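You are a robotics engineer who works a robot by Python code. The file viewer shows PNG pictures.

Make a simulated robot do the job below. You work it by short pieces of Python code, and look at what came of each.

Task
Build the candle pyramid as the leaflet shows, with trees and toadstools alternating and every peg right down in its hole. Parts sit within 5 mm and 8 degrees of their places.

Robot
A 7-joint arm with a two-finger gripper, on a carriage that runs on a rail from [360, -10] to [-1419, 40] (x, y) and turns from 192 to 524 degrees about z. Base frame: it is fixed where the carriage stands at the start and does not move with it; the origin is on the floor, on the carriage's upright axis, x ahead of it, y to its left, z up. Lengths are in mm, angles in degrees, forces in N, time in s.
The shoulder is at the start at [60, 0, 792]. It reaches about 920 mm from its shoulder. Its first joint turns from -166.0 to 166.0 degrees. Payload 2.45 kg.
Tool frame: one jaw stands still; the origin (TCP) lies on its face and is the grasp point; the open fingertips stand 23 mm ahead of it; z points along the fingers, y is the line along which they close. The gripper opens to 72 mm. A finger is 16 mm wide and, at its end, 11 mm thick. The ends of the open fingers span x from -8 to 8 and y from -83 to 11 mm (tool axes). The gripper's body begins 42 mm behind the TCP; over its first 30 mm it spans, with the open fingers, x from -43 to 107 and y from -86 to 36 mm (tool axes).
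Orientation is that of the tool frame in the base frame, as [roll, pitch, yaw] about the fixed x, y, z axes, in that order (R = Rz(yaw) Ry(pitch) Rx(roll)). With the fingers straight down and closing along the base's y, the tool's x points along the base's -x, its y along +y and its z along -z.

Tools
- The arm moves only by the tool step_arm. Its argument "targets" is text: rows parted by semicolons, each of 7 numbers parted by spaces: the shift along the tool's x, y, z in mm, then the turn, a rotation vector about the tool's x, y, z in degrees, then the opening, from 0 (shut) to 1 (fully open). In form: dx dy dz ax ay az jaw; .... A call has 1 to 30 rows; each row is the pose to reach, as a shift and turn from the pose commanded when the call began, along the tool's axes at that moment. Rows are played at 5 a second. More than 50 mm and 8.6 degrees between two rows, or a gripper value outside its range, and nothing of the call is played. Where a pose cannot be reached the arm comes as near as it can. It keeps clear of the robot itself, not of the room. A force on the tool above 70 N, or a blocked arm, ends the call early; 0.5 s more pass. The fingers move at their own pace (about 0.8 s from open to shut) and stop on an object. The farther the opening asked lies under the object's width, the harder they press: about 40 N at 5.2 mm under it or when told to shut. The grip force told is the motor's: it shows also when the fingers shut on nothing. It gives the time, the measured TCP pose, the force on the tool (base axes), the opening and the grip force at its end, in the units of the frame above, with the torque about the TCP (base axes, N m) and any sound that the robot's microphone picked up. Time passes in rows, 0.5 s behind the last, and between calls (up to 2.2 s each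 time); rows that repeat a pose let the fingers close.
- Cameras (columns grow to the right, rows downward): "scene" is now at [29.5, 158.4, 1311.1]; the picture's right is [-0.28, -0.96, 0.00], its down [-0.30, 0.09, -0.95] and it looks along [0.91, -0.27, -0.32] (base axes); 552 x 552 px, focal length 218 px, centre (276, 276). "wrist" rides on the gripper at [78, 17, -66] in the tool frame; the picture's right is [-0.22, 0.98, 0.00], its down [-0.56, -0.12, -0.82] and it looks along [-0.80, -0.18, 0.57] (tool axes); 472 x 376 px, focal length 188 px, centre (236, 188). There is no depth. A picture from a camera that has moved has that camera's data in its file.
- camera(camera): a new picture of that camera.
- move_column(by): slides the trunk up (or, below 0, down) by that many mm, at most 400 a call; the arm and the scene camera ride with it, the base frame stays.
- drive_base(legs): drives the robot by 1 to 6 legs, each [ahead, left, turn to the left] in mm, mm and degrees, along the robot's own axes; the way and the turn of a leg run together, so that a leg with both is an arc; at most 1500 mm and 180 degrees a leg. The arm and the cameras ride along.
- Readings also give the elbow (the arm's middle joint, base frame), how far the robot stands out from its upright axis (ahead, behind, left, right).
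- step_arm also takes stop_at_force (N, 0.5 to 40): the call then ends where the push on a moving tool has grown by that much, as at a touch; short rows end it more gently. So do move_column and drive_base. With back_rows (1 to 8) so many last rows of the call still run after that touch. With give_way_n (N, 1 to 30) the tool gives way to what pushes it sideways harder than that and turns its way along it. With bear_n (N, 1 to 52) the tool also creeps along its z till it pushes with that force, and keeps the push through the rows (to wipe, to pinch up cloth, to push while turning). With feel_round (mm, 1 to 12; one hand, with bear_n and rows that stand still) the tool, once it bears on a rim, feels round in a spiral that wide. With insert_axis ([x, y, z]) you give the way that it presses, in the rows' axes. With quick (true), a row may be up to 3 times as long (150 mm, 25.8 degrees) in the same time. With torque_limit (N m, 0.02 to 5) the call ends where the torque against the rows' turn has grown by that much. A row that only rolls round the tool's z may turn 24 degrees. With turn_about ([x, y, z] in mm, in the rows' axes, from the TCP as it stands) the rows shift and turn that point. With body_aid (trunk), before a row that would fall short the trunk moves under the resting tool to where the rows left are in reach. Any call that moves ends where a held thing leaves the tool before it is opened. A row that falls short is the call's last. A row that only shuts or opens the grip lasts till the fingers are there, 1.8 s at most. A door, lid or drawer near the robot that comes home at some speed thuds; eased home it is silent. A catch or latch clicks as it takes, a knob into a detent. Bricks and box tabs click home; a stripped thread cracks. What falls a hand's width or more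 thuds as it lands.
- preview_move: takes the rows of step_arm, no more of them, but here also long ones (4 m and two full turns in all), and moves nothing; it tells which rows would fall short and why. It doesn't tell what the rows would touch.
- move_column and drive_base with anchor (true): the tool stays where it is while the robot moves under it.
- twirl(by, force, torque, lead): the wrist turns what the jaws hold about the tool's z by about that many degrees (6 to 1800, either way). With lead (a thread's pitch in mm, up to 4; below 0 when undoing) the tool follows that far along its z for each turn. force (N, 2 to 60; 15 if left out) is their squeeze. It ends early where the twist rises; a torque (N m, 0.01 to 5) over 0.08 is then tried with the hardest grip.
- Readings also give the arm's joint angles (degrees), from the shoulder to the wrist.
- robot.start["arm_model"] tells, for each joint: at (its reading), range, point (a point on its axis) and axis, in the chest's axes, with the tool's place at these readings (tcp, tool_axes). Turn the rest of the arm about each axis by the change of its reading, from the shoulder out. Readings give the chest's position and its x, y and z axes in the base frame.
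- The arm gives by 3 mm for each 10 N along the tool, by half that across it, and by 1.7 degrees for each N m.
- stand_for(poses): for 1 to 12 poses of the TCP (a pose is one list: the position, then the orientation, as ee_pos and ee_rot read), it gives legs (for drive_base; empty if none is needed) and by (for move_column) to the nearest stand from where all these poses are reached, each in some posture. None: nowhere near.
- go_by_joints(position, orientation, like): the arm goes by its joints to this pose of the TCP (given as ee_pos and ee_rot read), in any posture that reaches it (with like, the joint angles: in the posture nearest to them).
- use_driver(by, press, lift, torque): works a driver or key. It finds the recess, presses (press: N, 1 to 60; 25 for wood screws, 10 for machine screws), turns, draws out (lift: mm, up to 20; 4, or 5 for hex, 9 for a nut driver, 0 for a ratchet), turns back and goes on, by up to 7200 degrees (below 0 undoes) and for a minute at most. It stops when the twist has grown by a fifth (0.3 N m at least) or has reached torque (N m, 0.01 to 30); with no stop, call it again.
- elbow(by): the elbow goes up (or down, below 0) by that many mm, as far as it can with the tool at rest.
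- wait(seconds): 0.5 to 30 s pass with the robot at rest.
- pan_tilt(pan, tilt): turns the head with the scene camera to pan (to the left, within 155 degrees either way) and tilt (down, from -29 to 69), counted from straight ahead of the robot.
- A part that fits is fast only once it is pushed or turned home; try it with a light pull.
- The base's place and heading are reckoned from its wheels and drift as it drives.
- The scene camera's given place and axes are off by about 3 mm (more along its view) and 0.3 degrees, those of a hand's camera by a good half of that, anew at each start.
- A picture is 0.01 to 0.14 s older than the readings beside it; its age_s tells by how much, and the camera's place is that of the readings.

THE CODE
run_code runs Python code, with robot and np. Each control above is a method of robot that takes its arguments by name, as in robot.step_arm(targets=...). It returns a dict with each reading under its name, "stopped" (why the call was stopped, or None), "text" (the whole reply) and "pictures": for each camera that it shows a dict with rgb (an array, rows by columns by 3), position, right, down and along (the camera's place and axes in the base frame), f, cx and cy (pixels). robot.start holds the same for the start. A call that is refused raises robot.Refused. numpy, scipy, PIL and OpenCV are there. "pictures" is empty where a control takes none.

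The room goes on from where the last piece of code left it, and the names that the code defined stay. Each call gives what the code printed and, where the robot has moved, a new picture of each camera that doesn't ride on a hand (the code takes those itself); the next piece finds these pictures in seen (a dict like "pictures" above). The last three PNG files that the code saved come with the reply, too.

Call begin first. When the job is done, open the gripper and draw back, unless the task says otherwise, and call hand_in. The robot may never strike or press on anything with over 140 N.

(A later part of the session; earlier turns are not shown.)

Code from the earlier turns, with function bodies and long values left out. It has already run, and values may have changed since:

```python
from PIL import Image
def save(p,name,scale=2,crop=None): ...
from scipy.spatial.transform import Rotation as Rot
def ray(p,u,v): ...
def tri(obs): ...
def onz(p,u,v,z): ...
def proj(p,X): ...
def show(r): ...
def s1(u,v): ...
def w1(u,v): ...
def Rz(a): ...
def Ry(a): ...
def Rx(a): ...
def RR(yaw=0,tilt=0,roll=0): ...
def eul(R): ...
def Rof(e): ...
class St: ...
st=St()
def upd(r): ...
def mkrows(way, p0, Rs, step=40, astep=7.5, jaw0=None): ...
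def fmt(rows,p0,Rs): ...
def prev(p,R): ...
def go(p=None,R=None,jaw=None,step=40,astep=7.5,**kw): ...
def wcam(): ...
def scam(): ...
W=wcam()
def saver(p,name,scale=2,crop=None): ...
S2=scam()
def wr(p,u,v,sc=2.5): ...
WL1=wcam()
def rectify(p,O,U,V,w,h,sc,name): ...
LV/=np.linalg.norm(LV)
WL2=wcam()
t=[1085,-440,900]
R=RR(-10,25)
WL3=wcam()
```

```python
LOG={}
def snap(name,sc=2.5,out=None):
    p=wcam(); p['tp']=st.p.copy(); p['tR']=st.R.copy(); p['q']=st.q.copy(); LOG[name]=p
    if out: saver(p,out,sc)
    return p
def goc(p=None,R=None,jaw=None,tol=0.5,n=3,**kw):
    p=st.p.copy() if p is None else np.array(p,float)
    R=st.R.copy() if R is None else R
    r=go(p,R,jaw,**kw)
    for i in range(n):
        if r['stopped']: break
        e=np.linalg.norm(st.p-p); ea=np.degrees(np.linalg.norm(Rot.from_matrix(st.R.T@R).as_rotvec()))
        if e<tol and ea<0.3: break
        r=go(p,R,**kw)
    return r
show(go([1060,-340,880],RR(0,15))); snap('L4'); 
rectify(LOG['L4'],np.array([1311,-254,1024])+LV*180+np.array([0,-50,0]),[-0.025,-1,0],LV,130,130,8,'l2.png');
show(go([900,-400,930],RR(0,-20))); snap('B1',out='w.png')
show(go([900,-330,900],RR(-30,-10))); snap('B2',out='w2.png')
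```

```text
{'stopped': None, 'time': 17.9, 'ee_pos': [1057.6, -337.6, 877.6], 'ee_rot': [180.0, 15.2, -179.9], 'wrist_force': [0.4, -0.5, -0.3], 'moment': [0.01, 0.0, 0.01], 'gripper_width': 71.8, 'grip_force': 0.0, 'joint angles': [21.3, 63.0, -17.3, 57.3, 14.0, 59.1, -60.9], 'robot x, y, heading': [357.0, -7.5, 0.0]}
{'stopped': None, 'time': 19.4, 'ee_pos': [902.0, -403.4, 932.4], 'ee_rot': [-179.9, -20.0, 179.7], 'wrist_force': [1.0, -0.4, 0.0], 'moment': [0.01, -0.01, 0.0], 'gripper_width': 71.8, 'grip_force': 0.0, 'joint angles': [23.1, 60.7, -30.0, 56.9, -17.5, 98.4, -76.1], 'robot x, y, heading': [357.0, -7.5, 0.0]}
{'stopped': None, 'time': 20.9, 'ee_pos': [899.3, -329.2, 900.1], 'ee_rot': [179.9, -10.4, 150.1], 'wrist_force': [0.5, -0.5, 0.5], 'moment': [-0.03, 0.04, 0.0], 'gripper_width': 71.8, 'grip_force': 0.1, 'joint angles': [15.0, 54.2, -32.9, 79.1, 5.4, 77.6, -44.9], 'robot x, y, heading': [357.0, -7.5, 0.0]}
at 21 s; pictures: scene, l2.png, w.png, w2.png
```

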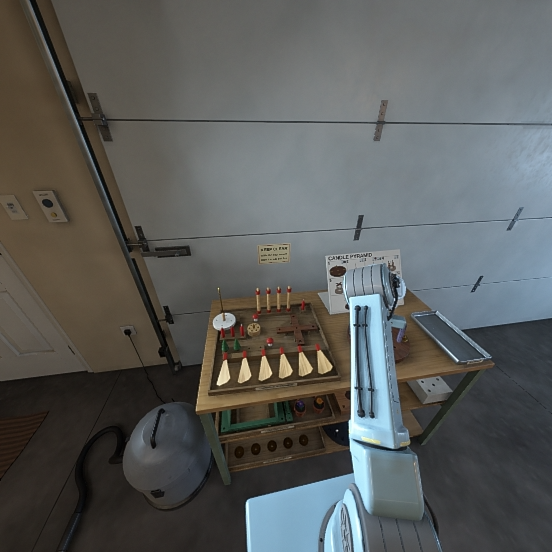

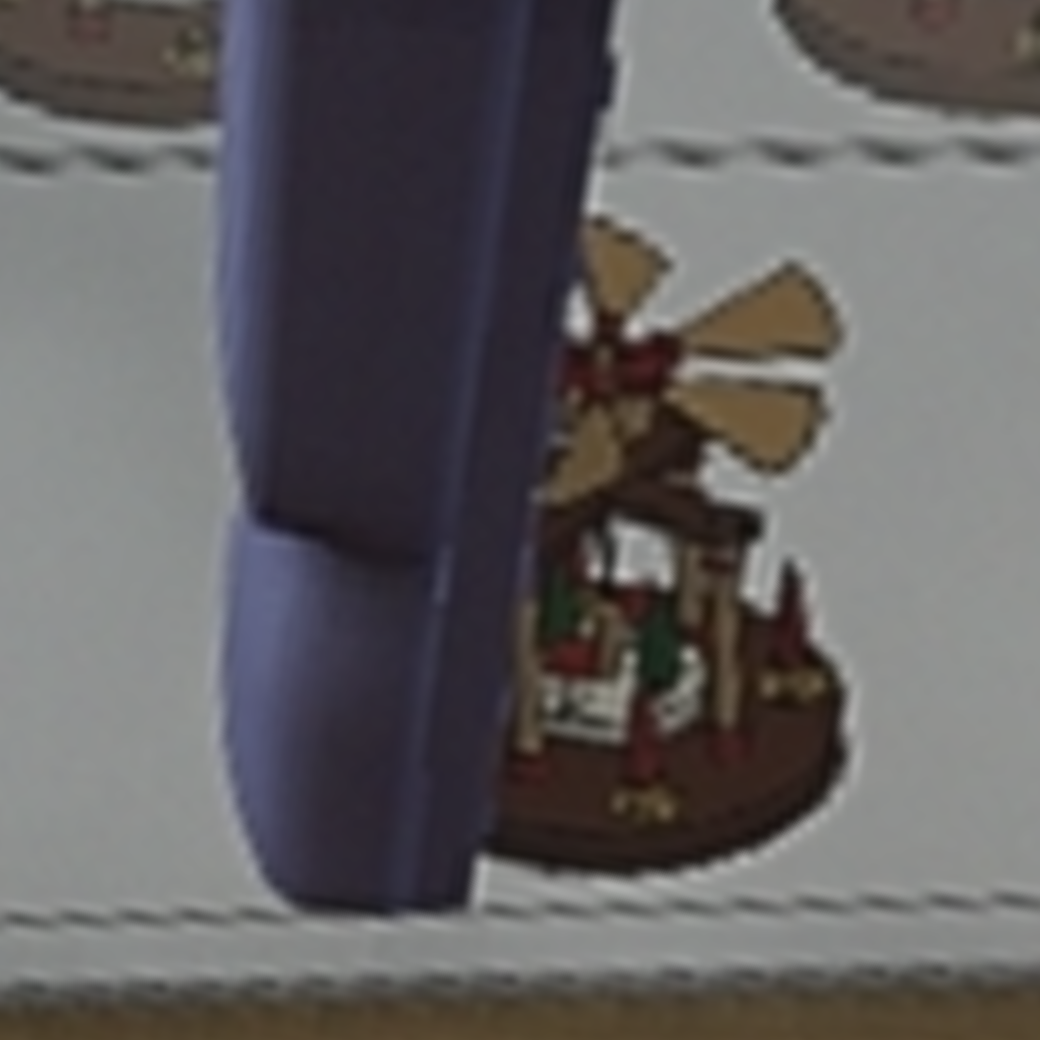

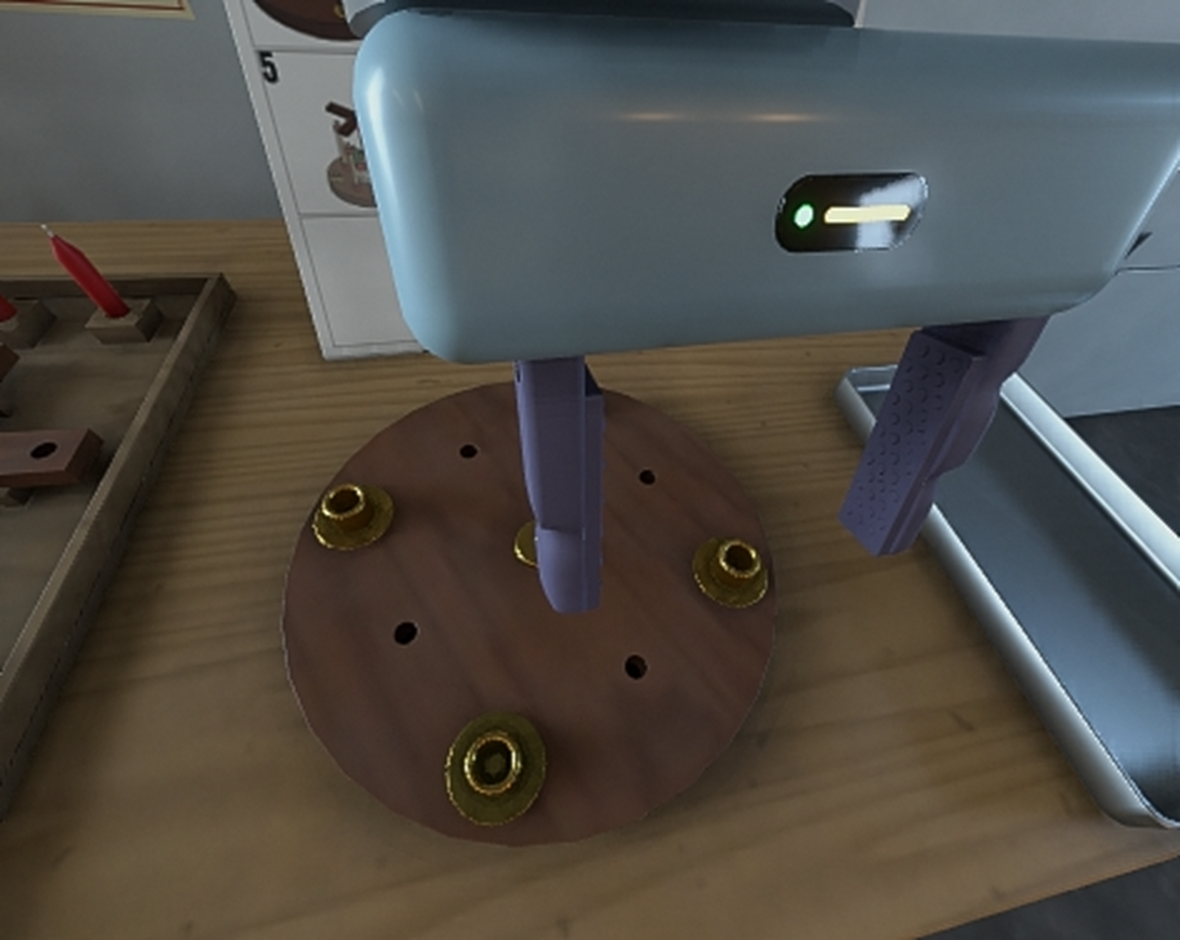

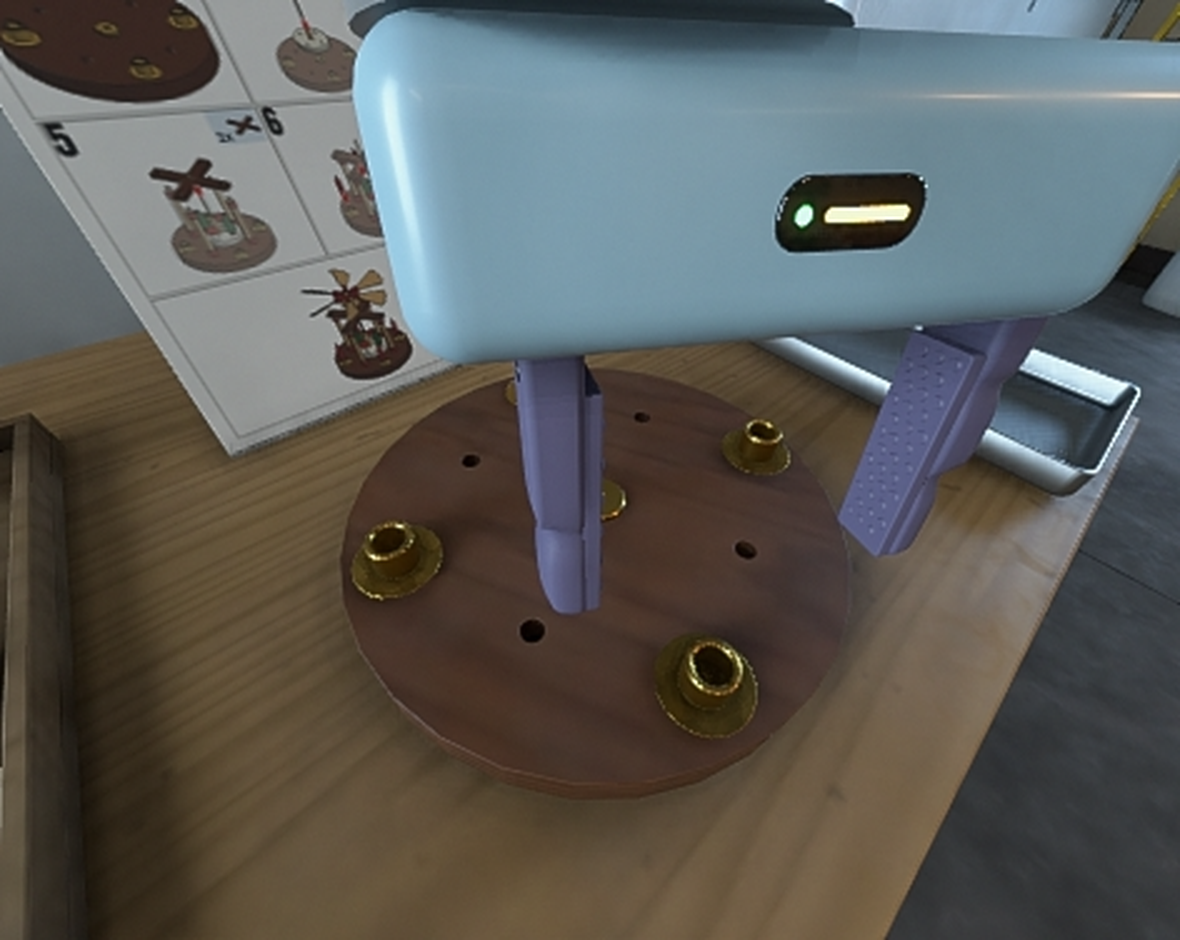

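```python
B1,B2=LOG['B1'],LOG['B2']
H0=[]
for a,b in [((468,451),(470,461)),((647,477),(642,417)),((636,666),(745,549)),((405,632),(532,630))]:
    x=tri([wr(B1,*a),wr(B2,*b)]);print(x);H0.append(x[0])
H0=np.array(H0);C0=H0.mean(0);print(C0)
for a,b in [((343,500),(388,540)),((738,555),(762,430)),((492,763),(712,665))]:
    print(tri([wr(B1,*a),wr(B2,*b)]))
for k,p in LOG.items():
    Rc=np.array([p['right'],p['down'],p['along']]).T
    print(k,(p['tR'].T@(p['position']-p['tp'])).round(2),eul(p['tR'].T@Rc).round(2))
```

```text
(array([1039.2, -366.8,  789. ]), [0.3, 0.3])
(array([1001.1, -470.4,  792. ]), [0.2, 0.2])
(array([ 898.2, -435.9,  790.1]), [0.0, 0.0])
(array([ 934.2, -331.3,  789. ]), [0.1, 0.1])
[ 968.175 -401.1    790.025]
(array([1002. , -304.2,  807.1]), [0.0, 0.0])
(array([ 935.2, -496.3,  810.6]), [0.3, 0.3])
(array([ 871.6, -368.2,  807.5]), [0.2, 0.2])
L4 [ 76.38  17.16 -66.97] [-55.     0.18 102.57]
B1 [ 75.79  16.53 -67.37] [-5.5100e+01 -1.0000e-02  1.0239e+02]
B2 [ 76.8   18.33 -67.11] [-5.5040e+01 -1.0000e-02  1.0249e+02]
at 21 s; pictures: none, as the robot has not moved
```

```python
def campose_for(campos,R):  # TCP position for given camera position
    return np.array(campos,float)-R@np.array([77.,17,-67])
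views=[(0,-20,[850,-440,960]),(0,0,[820,-350,930]),(40,-10,[880,-520,950]),(75,-10,[930,-560,950]),(-40,-15,[900,-330,960]),(-80,-15,[950,-290,950]),(-60,0,[860,-270,930]),(-15,10,[800,-390,960])]
for i,(yw,tl,cp) in enumerate(views):
    R=RR(yw,tl); t=campose_for(cp,R); t[2]=max(t[2],880)
    pv=prev(t,R); print(i,t.round(0),pv[:100])
    if 'every row' not in pv: continue
    r=go(t,R); print(st.p-t,st.q); snap('C%d'%i)
def mosaic(names,out,sc=1.25,cols=3):
    ims=[Image.fromarray(np.asarray(LOG[n]['rgb']).astype(np.uint8)).rotate(180).resize((int(472*sc),int(376*sc)),Image.LANCZOS) for n in names]
    w,h=ims[0].size; rows=(len(ims)+cols-1)//cols
    M=Image.new('RGB',(w*cols,h*rows))
    for i,im in enumerate(ims): M.paste(im,((i%cols)*w,(i//cols)*h))
    M.save(out)
mosaic([k for k in LOG if k[0]=='C'],'m.png',1.0)
```

```text
0 [ 899. -457.  880.] every row is in reach
[-0.8409822  1.7        0.5      ] [ 30.   69.6 -27.6  45.  -18.8 100.1 -78.3]
1 [ 897. -367.  880.] every row is in reach
[ 0.4 -2.5  0.2] [ 23.7  51.9 -21.9  82.8   7.3  57.7 -67.9]
2 [ 940. -492.  880.] every row is in reach
[-1.80420154 -0.64148942  1.        ] [  35.2   70.9  -17.3   37.7  -18.8   88.1 -109.4]
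3 [ 963. -502.  880.] every row is in reach
[ 0.4641733   3.09157248 -3.2       ] [  36.5   72.7  -10.7   33.4  -23.1   83.  -138.9]
4 [ 933. -380.  880.] every row is in reach
[ 1.73572848 -2.51558793  2.        ] [ 23.5  65.7 -31.2  55.   -0.7  96.7 -39.7]
5 [ 943. -349.  880.] every row is in reach
[ 1.13763634  0.32093555 -1.5       ] [ 18.   64.2 -39.1  64.1  16.6  93.5  -7.5]
6 [ 884. -345.  880.] every row is in reach
[-0.67756814  0.08395609 -1.        ] [ 11.6  53.6 -39.6  89.8  24.4  60.6 -22.3]
7 [ 880. -429.  907.] every row is in reach
[-2.2844163   0.75824974  0.21120977] [ 29.3  49.3 -24.   83.7  19.3  52.7 -66. ]
at 35 s; pictures: scene, m.png
```

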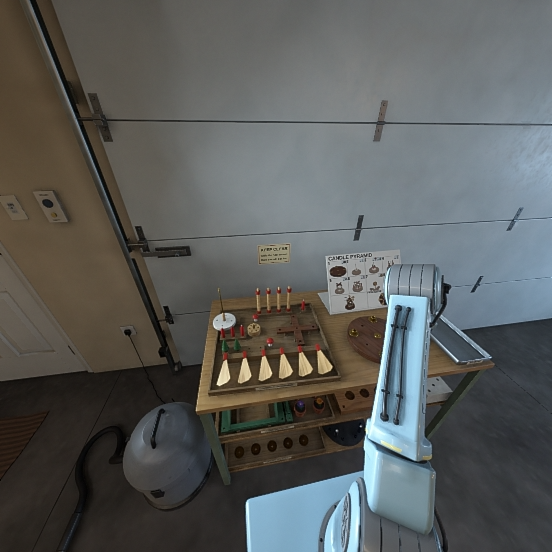

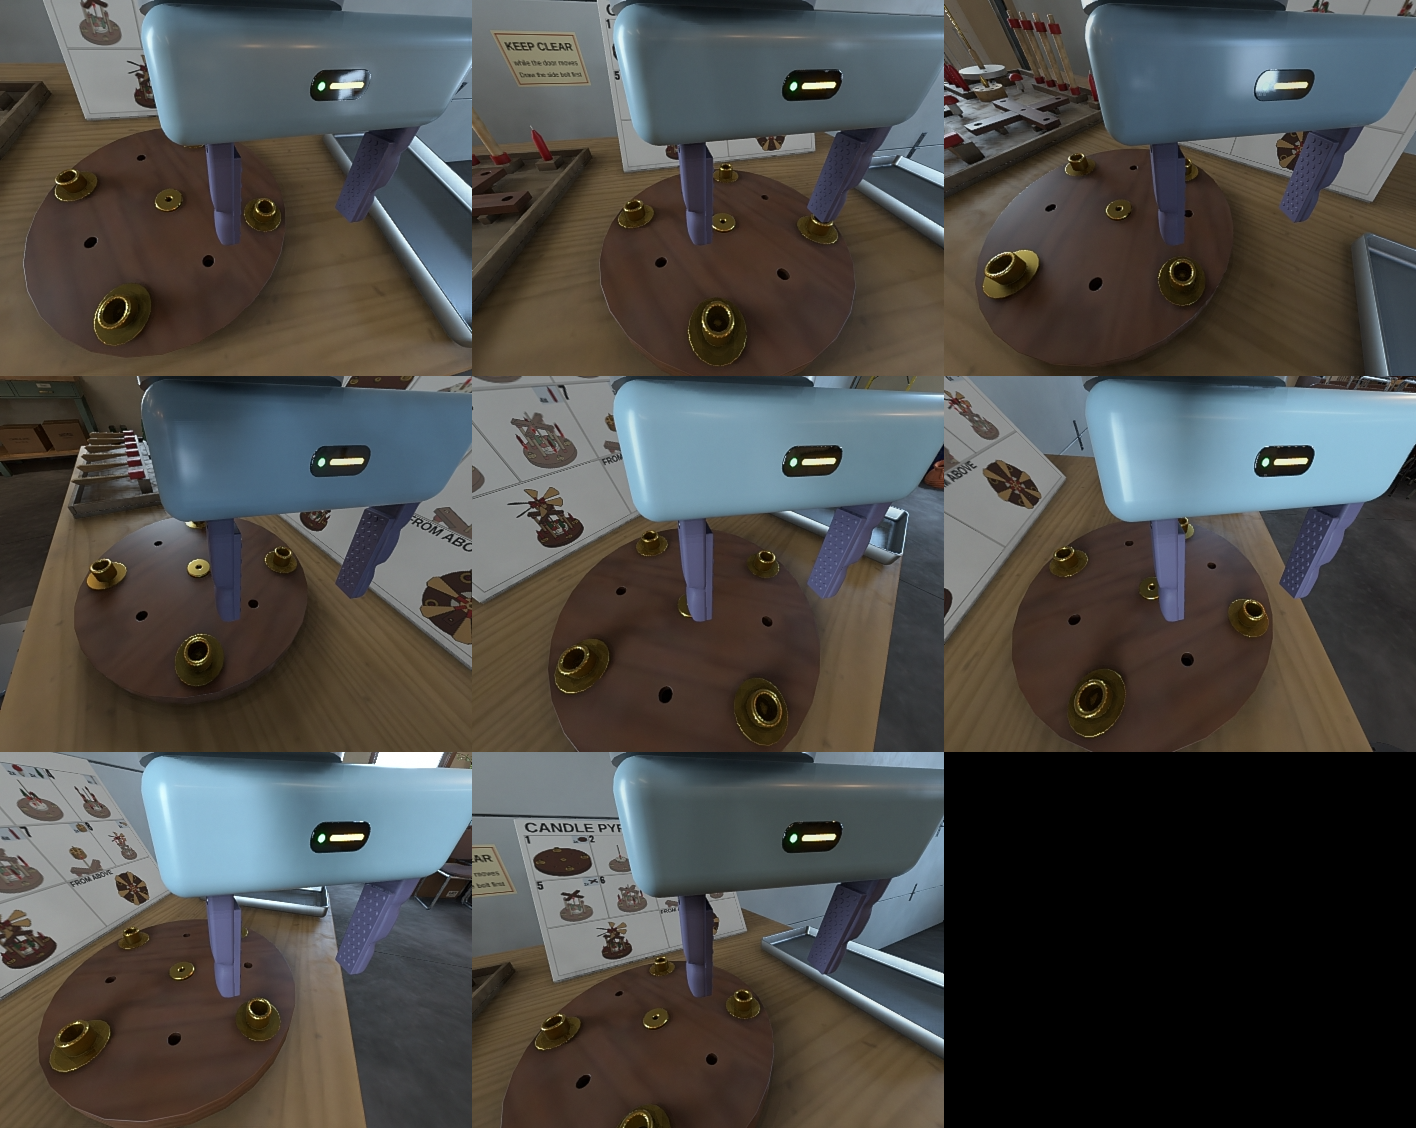

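```python
import cv2
from scipy.optimize import least_squares
from scipy import ndimage as ndi
def camR(p):
    Rc=np.array([p['right'],p['down'],p['along']]).T
    u,s,vt=np.linalg.svd(Rc); return u@vt
ts=[];rs=[]
for k,p in LOG.items():
    ts.append(p['tR'].T@(p['position']-p['tp']));rs.append(p['tR'].T@camR(p))
ts=np.array(ts);print(ts.mean(0),ts.std(0))
Xg_t=ts.mean(0);Xg_R=Rot.from_matrix(np.array(rs)).mean().as_matrix()
print([np.degrees(Rot.from_matrix(Xg_R.T@r).as_rotvec()).round(2) for r in rs])
def darkblob(p,uv,rad=9,thr=0.6):
    g=np.asarray(p['rgb']).astype(float)[...,0]
    u0,v0=int(round(uv[0])),int(round(uv[1]))
    if u0<rad+2 or v0<rad+2 or u0>470-rad or v0>374-rad: return None
    w=g[v0-rad:v0+rad+1,u0-rad:u0+rad+1]
    bg=np.median(w);mn=w.min()
    if mn>0.55*bg: return None
    m=w<(bg*thr+mn*(1-thr))
    lab,n=ndi.label(m); i=lab[np.unravel_index(np.argmin(w),w.shape)]
    mm=lab==i
    if mm[0].any() or mm[-1].any() or mm[:,0].any() or mm[:,-1].any(): return None
    mm=ndi.binary_fill_holes(mm)
    md=ndi.binary_dilation(mm)
    wt=np.clip((bg-w)/(bg-mn)/0.7,0,1)*md
    wt[ndi.binary_erosion(mm)]=1
    yy,xx=np.mgrid[:w.shape[0],:w.shape[1]]
    return np.array([(xx*wt).sum()/wt.sum()+u0-rad+0.5,(yy*wt).sum()/wt.sum()+v0-rad+0.5]),wt.sum()
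OBS=[];tiles=[]
for k in [k for k in LOG if k[0] in 'BC']:
    p=LOG[k];row=[]
    for j in range(4):
        uv=proj(p,H0[j]); b=darkblob(p,uv,11)
        t=np.zeros((120,120,3),np.uint8)
        u0,v0=int(round(uv[0])),int(round(uv[1]))
        if 12<u0<460 and 12<v0<364:
            t=cv2.resize(np.asarray(p['rgb']).astype(np.uint8)[v0-12:v0+12,u0-12:u0+12],(120,120),interpolation=cv2.INTER_CUBIC)
            t=np.clip(t*2.0,0,255).astype(np.uint8)
        if b is not None:
            OBS.append((k,j,b[0])); cv2.circle(t,(int((b[0][0]-u0+12)*5),int((b[0][1]-v0+12)*5)),2,(0,255,0),-1)
        row.append(t)
    tiles.append(np.vstack(row))
Image.fromarray(np.hstack(tiles)).save('m.png')
```

```text
[ 76.81727412  17.2165647  -67.0235433 ] [0.91215671 0.94878783 0.71387825]
[array([0.01, 0.08, 0.13]), array([-0.09,  0.12, -0.13]), array([-0.04,  0.05, -0.07]), array([-0.1 ,  0.01,  0.27]), array([0.02, 0.01, 0.05]), array([ 0.  , -0.07, -0.07]), array([ 0.01,  0.08, -0.05]), array([ 0.1 , -0.16, -0.01]), array([ 0.01, -0.09, -0.07]), array([ 0.07, -0.08, -0.05]), array([ 0.02,  0.05, -0.  ])]
at 35 s; pictures: m.png
```

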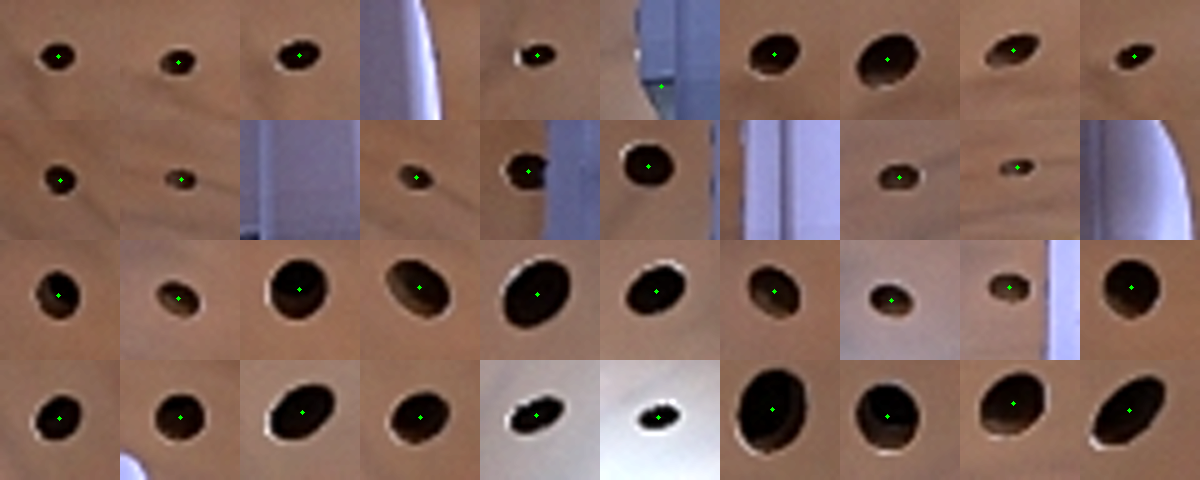

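```python
OBS=[o for o in OBS if (o[0],o[1]) not in (('C3',0),('C2',1))]
def holes(x):
    c=x[:3];r=x[3];a=x[4]
    return np.array([c+r*np.array([np.cos(np.radians(a-90*j)),np.sin(np.radians(a-90*j)),0]) for j in range(4)])
def projc(pos,Rc,X,f=188.):
    d=(np.array(X)-pos)@Rc
    return np.stack([236+f*d[...,0]/d[...,2],188+f*d[...,1]/d[...,2]],-1)
def fit(w,he=True):
    def res(x):
        H=holes(x);out=[]
        for k,j,uv in OBS:
            p=LOG[k]
            pos=w*p['position']+(1-w)*(p['tp']+p['tR']@Xg_t)
            Ra=camR(p);Rb=p['tR']@Xg_R
            Rc=Rb@Rot.from_rotvec(w*Rot.from_matrix(Rb.T@Ra).as_rotvec()).as_matrix()
            pos=pos+p['tR']@x[5:8];Rc=Rc@Rot.from_rotvec(np.radians(x[8:11])).as_matrix()
            out+=list(projc(pos,Rc,H[j])-uv)
        return np.array(out+list(x[5:8]/2*0.7)+list(x[8:11]/0.2*0.7))
    s=least_squares(res,np.r_[C0,78,26,np.zeros(6)])
    print(w,s.x.round(2),np.sqrt(np.mean(s.fun[:-6]**2)).round(3));return s
for w in (0,0.5,1): s=fit(w)
```

```text
0 [ 9.6712e+02 -4.0138e+02  7.9070e+02  7.7450e+01  2.5850e+01 -1.6800e+00
  7.0000e-01 -2.6000e-01  1.0000e-01 -7.0000e-02  1.9000e-01] 0.516
0.5 [ 9.6744e+02 -4.0108e+02  7.8891e+02  7.8220e+01  2.5770e+01 -7.2000e-01
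  9.7000e-01 -9.0000e-02  1.6000e-01 -9.0000e-02  2.7000e-01] 0.323
1 [ 9.6775e+02 -4.0078e+02  7.8706e+02  7.9010e+01  2.5690e+01  3.1000e-01
  1.2200e+00  6.0000e-02  2.2000e-01 -1.1000e-01  3.4000e-01] 0.407
at 35 s; pictures: none, as the robot has not moved
```

```python
go([880,-330,960],RR(0,0))
show(go([900,-40,950],RR(0,-15))); snap('T1',out='w1.png')
show(go([900,130,950],RR(0,-15))); snap('T2',out='w2.png')
show(go([900,270,950],RR(0,-15))); snap('T3',out='w3.png')
```

```text
{'stopped': None, 'time': 38.3, 'ee_pos': [900.7, -38.1, 951.3], 'ee_rot': [-179.7, -15.2, -179.9], 'wrist_force': [0.1, 0.0, 0.7], 'moment': [0.03, 0.02, -0.02], 'gripper_width': 71.8, 'grip_force': 0.0, 'joint angles': [-16.3, 39.5, -28.3, 97.5, -4.0, 74.4, -39.7], 'robot x, y, heading': [357.0, -7.5, 0.0]}
{'stopped': None, 'time': 39.9, 'ee_pos': [899.0, 125.6, 949.0], 'ee_rot': [179.9, -15.0, -179.8], 'wrist_force': [-0.4, 0.6, 1.4], 'moment': [-0.01, 0.0, 0.02], 'gripper_width': 71.8, 'grip_force': 0.1, 'joint angles': [-32.2, 41.2, -26.9, 94.3, 0.2, 76.8, -25.4], 'robot x, y, heading': [357.0, -7.5, 0.0]}
{'stopped': None, 'time': 41.2, 'ee_pos': [901.2, 271.9, 951.4], 'ee_rot': [179.9, -15.0, 179.6], 'wrist_force': [-0.7, -0.9, -0.1], 'moment': [0.01, -0.01, 0.0], 'gripper_width': 71.8, 'grip_force': 0.1, 'joint angles': [-41.8, 47.1, -23.6, 80.3, -0.4, 84.9, -12.5], 'robot x, y, heading': [357.0, -7.5, -0.1]}
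at 41 s; pictures: scene, w1.png, w2.png, w3.png
```

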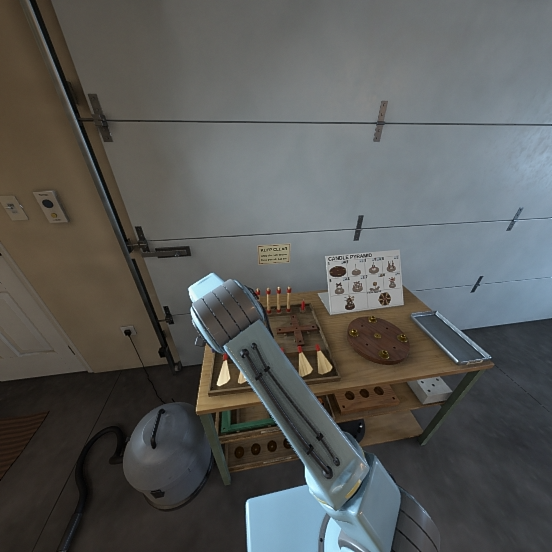

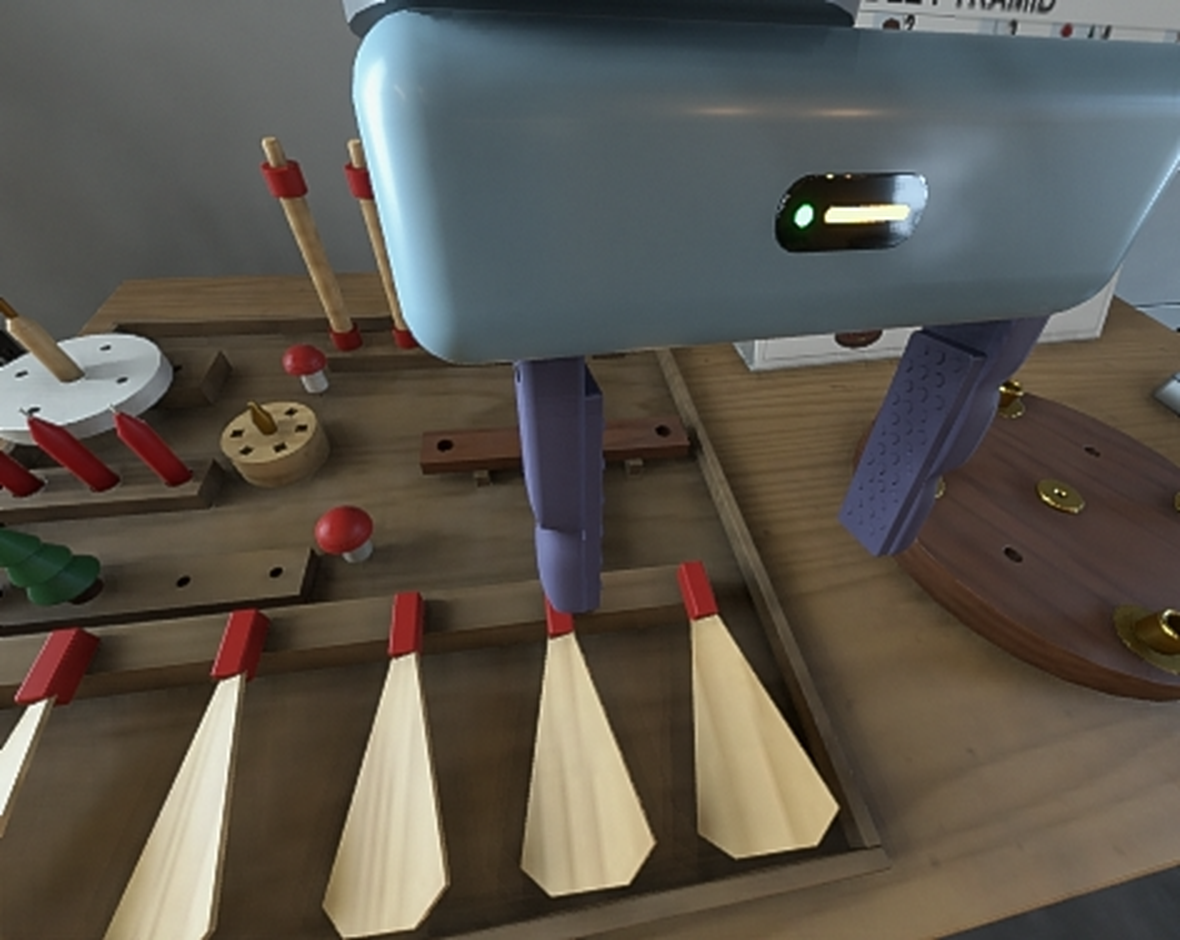

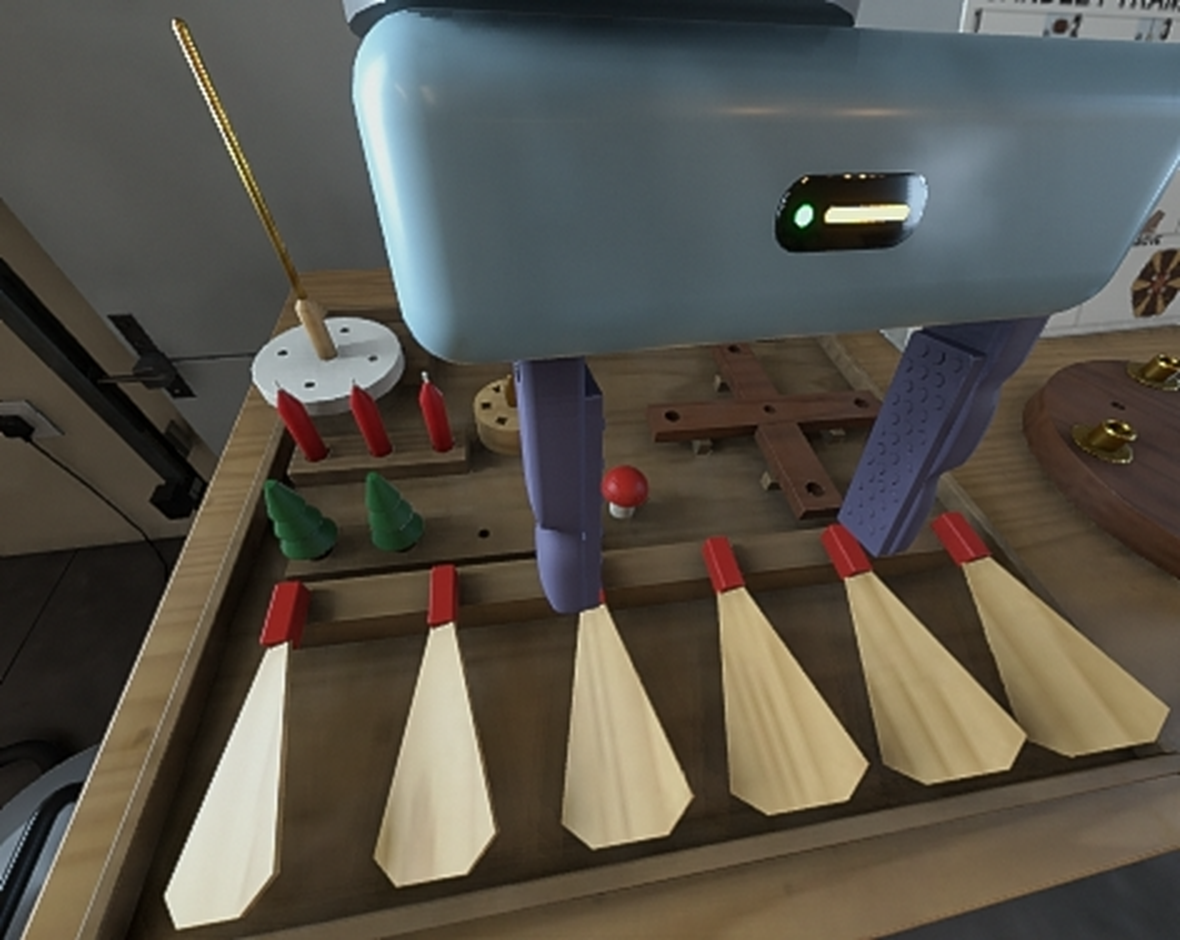

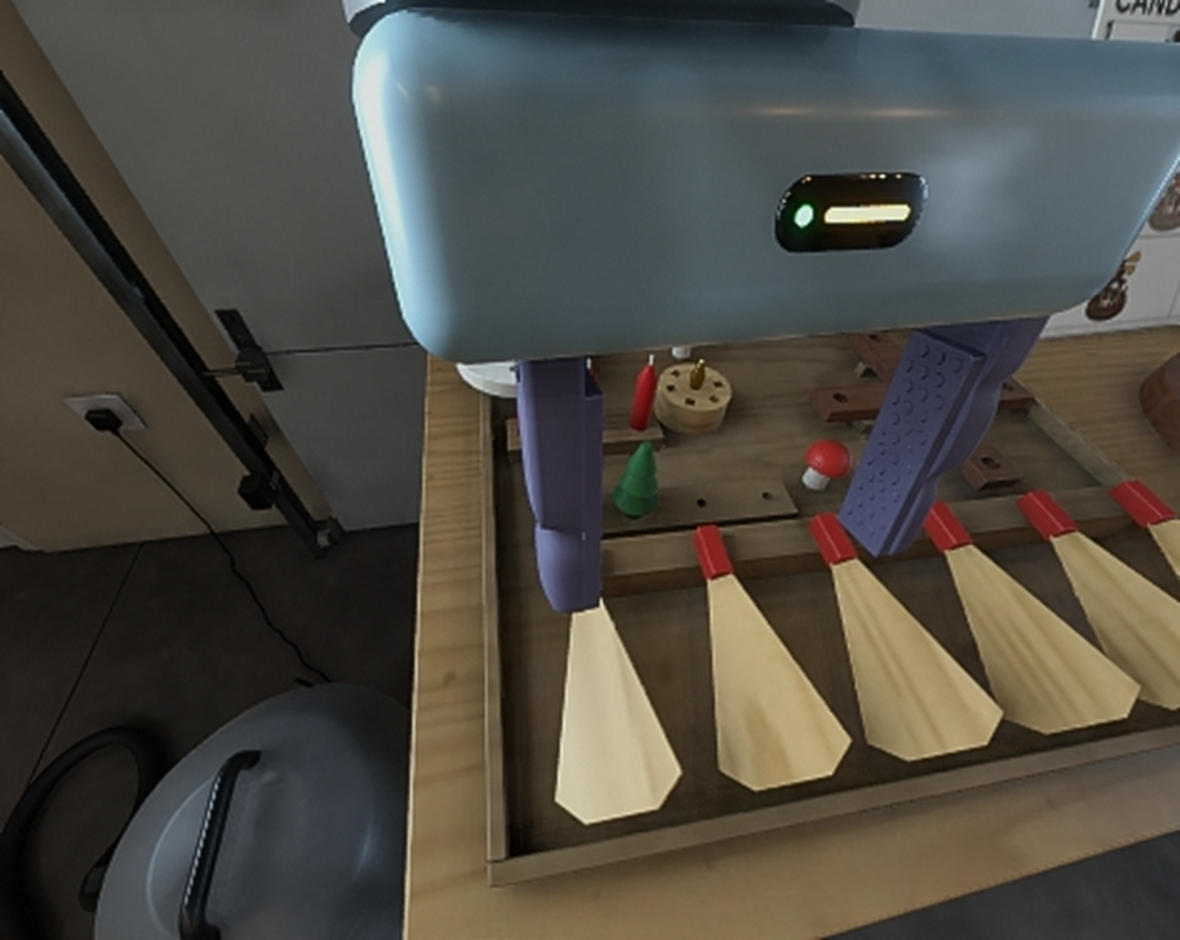

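```python
s=fit(0.5); HE=s.x[5:11].copy(); BP=s.x[:5].copy()
def toolpose(p):
    # best tool pose from both readings
    Ra=camR(p)@Xg_R.T; R=p['tR']@Rot.from_rotvec(0.5*Rot.from_matrix(p['tR'].T@Ra).as_rotvec()).as_matrix()
    pos=0.5*(p['tp']+p['position']-R@Xg_t)
    return pos,R
def X_he():
    return Xg_t+HE[:3], Xg_R@Rot.from_rotvec(np.radians(HE[3:])).as_matrix()
def cam(p):
    if isinstance(p,str): p=LOG[p]
    pos,R=p['fix'] if 'fix' in p else toolpose(p)
    t,Rx_=X_he(); Rc=R@Rx_
    return dict(rgb=p['rgb'],position=pos+R@t,right=Rc[:,0],down=Rc[:,1],along=Rc[:,2],f=188.,cx=236.,cy=188.)
def w(n,u,v,sc=2.5): return (cam(n),472-u/sc,376-v/sc)
print('shaft',tri([w('T2',178,20),s1(332,337)]))
print('disc hole',tri([w('T2',374,357),w('T1',122,380)]),tri([w('T2',346,329),w('T1',105,347)]))
print('hub tip',tri([w('T3',700,360),w('T1',251,403)]))
print('toad1',tri([w('T3',828,458),w('T1',343,530),w('T2',625,486)]))
print('cand3',tri([w('T3',651,356),w('T1',112,407),w('T2',424,371)]))
print('tree2',tri([w('T3',647,443),w('T2',372,474)]))
print('rackhole',tri([w('T3',701,502),w('T2',483,533),w('T1',183,581)]))
print('crosshole',tri([w('T3',838,403),w('T2',672,415),w('T1',444,444)]),tri([w('T2',862,402),w('T1',662,431)]))
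show(go([1000,180,930],RR(0,-10))); snap('T4',out='w1.png')
show(go([1030,20,930],RR(0,-5))); snap('T5',out='w2.png')
show(go([1030,-90,930],RR(25,5))); snap('T6',out='w3.png')
```

```text
0.5 [ 9.6744e+02 -4.0108e+02  7.8891e+02  7.8220e+01  2.5770e+01 -7.2000e-01
  9.7000e-01 -9.0000e-02  1.6000e-01 -9.0000e-02  2.7000e-01] 0.323
shaft (array([1162.4,  261.4,  991.9]), [2.3, 2.3])
disc hole (array([1162.3,  229.3,  809.2]), [0.4, 0.4]) (array([1201.3,  252.8,  810.6]), [0.0, 0.0])
hub tip (array([1110.8,  132.5,  820.5]), [0.0, 0.0])
toad1 (array([1013.6,   72.2,  803.9]), [0.2, 0.3, 0.4])
cand3 (array([1086.3,  184.1,  848. ]), [0.3, 1.4, 1.7])
tree2 (array([1012.4,  209.6,  845.5]), [0.2, 0.2])
rackhole (array([1009.1,  162.3,  782.1]), [0.3, 0.3, 0.1])
crosshole (array([1079.6,   17.1,  792.8]), [3.8, 2.0, 2.0]) (array([1067.3, -136.3,  797.3]), [0.4, 0.4])
{'stopped': None, 'time': 42.4, 'ee_pos': [999.0, 181.5, 929.4], 'ee_rot': [-179.9, -10.1, -179.7], 'wrist_force': [-0.3, 0.6, -0.7], 'moment': [-0.04, 0.0, 0.02], 'gripper_width': 71.8, 'grip_force': 0.1, 'joint angles': [-29.7, 54.6, -24.6, 68.0, -1.8, 85.8, -21.8], 'robot x, y, heading': [357.0, -7.5, 0.0]}
{'stopped': None, 'time': 43.8, 'ee_pos': [1031.5, 19.4, 927.8], 'ee_rot': [180.0, -4.9, -179.9], 'wrist_force': [0.6, 0.6, -0.8], 'moment': [0.0, 0.01, -0.02], 'gripper_width': 71.8, 'grip_force': 0.1, 'joint angles': [-16.1, 52.6, -25.2, 72.5, 0.6, 76.2, -33.2], 'robot x, y, heading': [357.0, -7.5, 0.0]}
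{'stopped': None, 'time': 45.0, 'ee_pos': [1028.3, -87.2, 932.7], 'ee_rot': [179.6, 5.0, -155.1], 'wrist_force': [-0.4, 1.0, -0.3], 'moment': [-0.05, 0.04, 0.03], 'gripper_width': 71.8, 'grip_force': 0.1, 'joint angles': [-1.7, 47.4, -16.7, 80.0, 3.6, 60.2, -62.8], 'robot x, y, heading': [357.0, -7.5, 0.0]}
at 45 s; pictures: scene, w1.png, w2.png, w3.png
```

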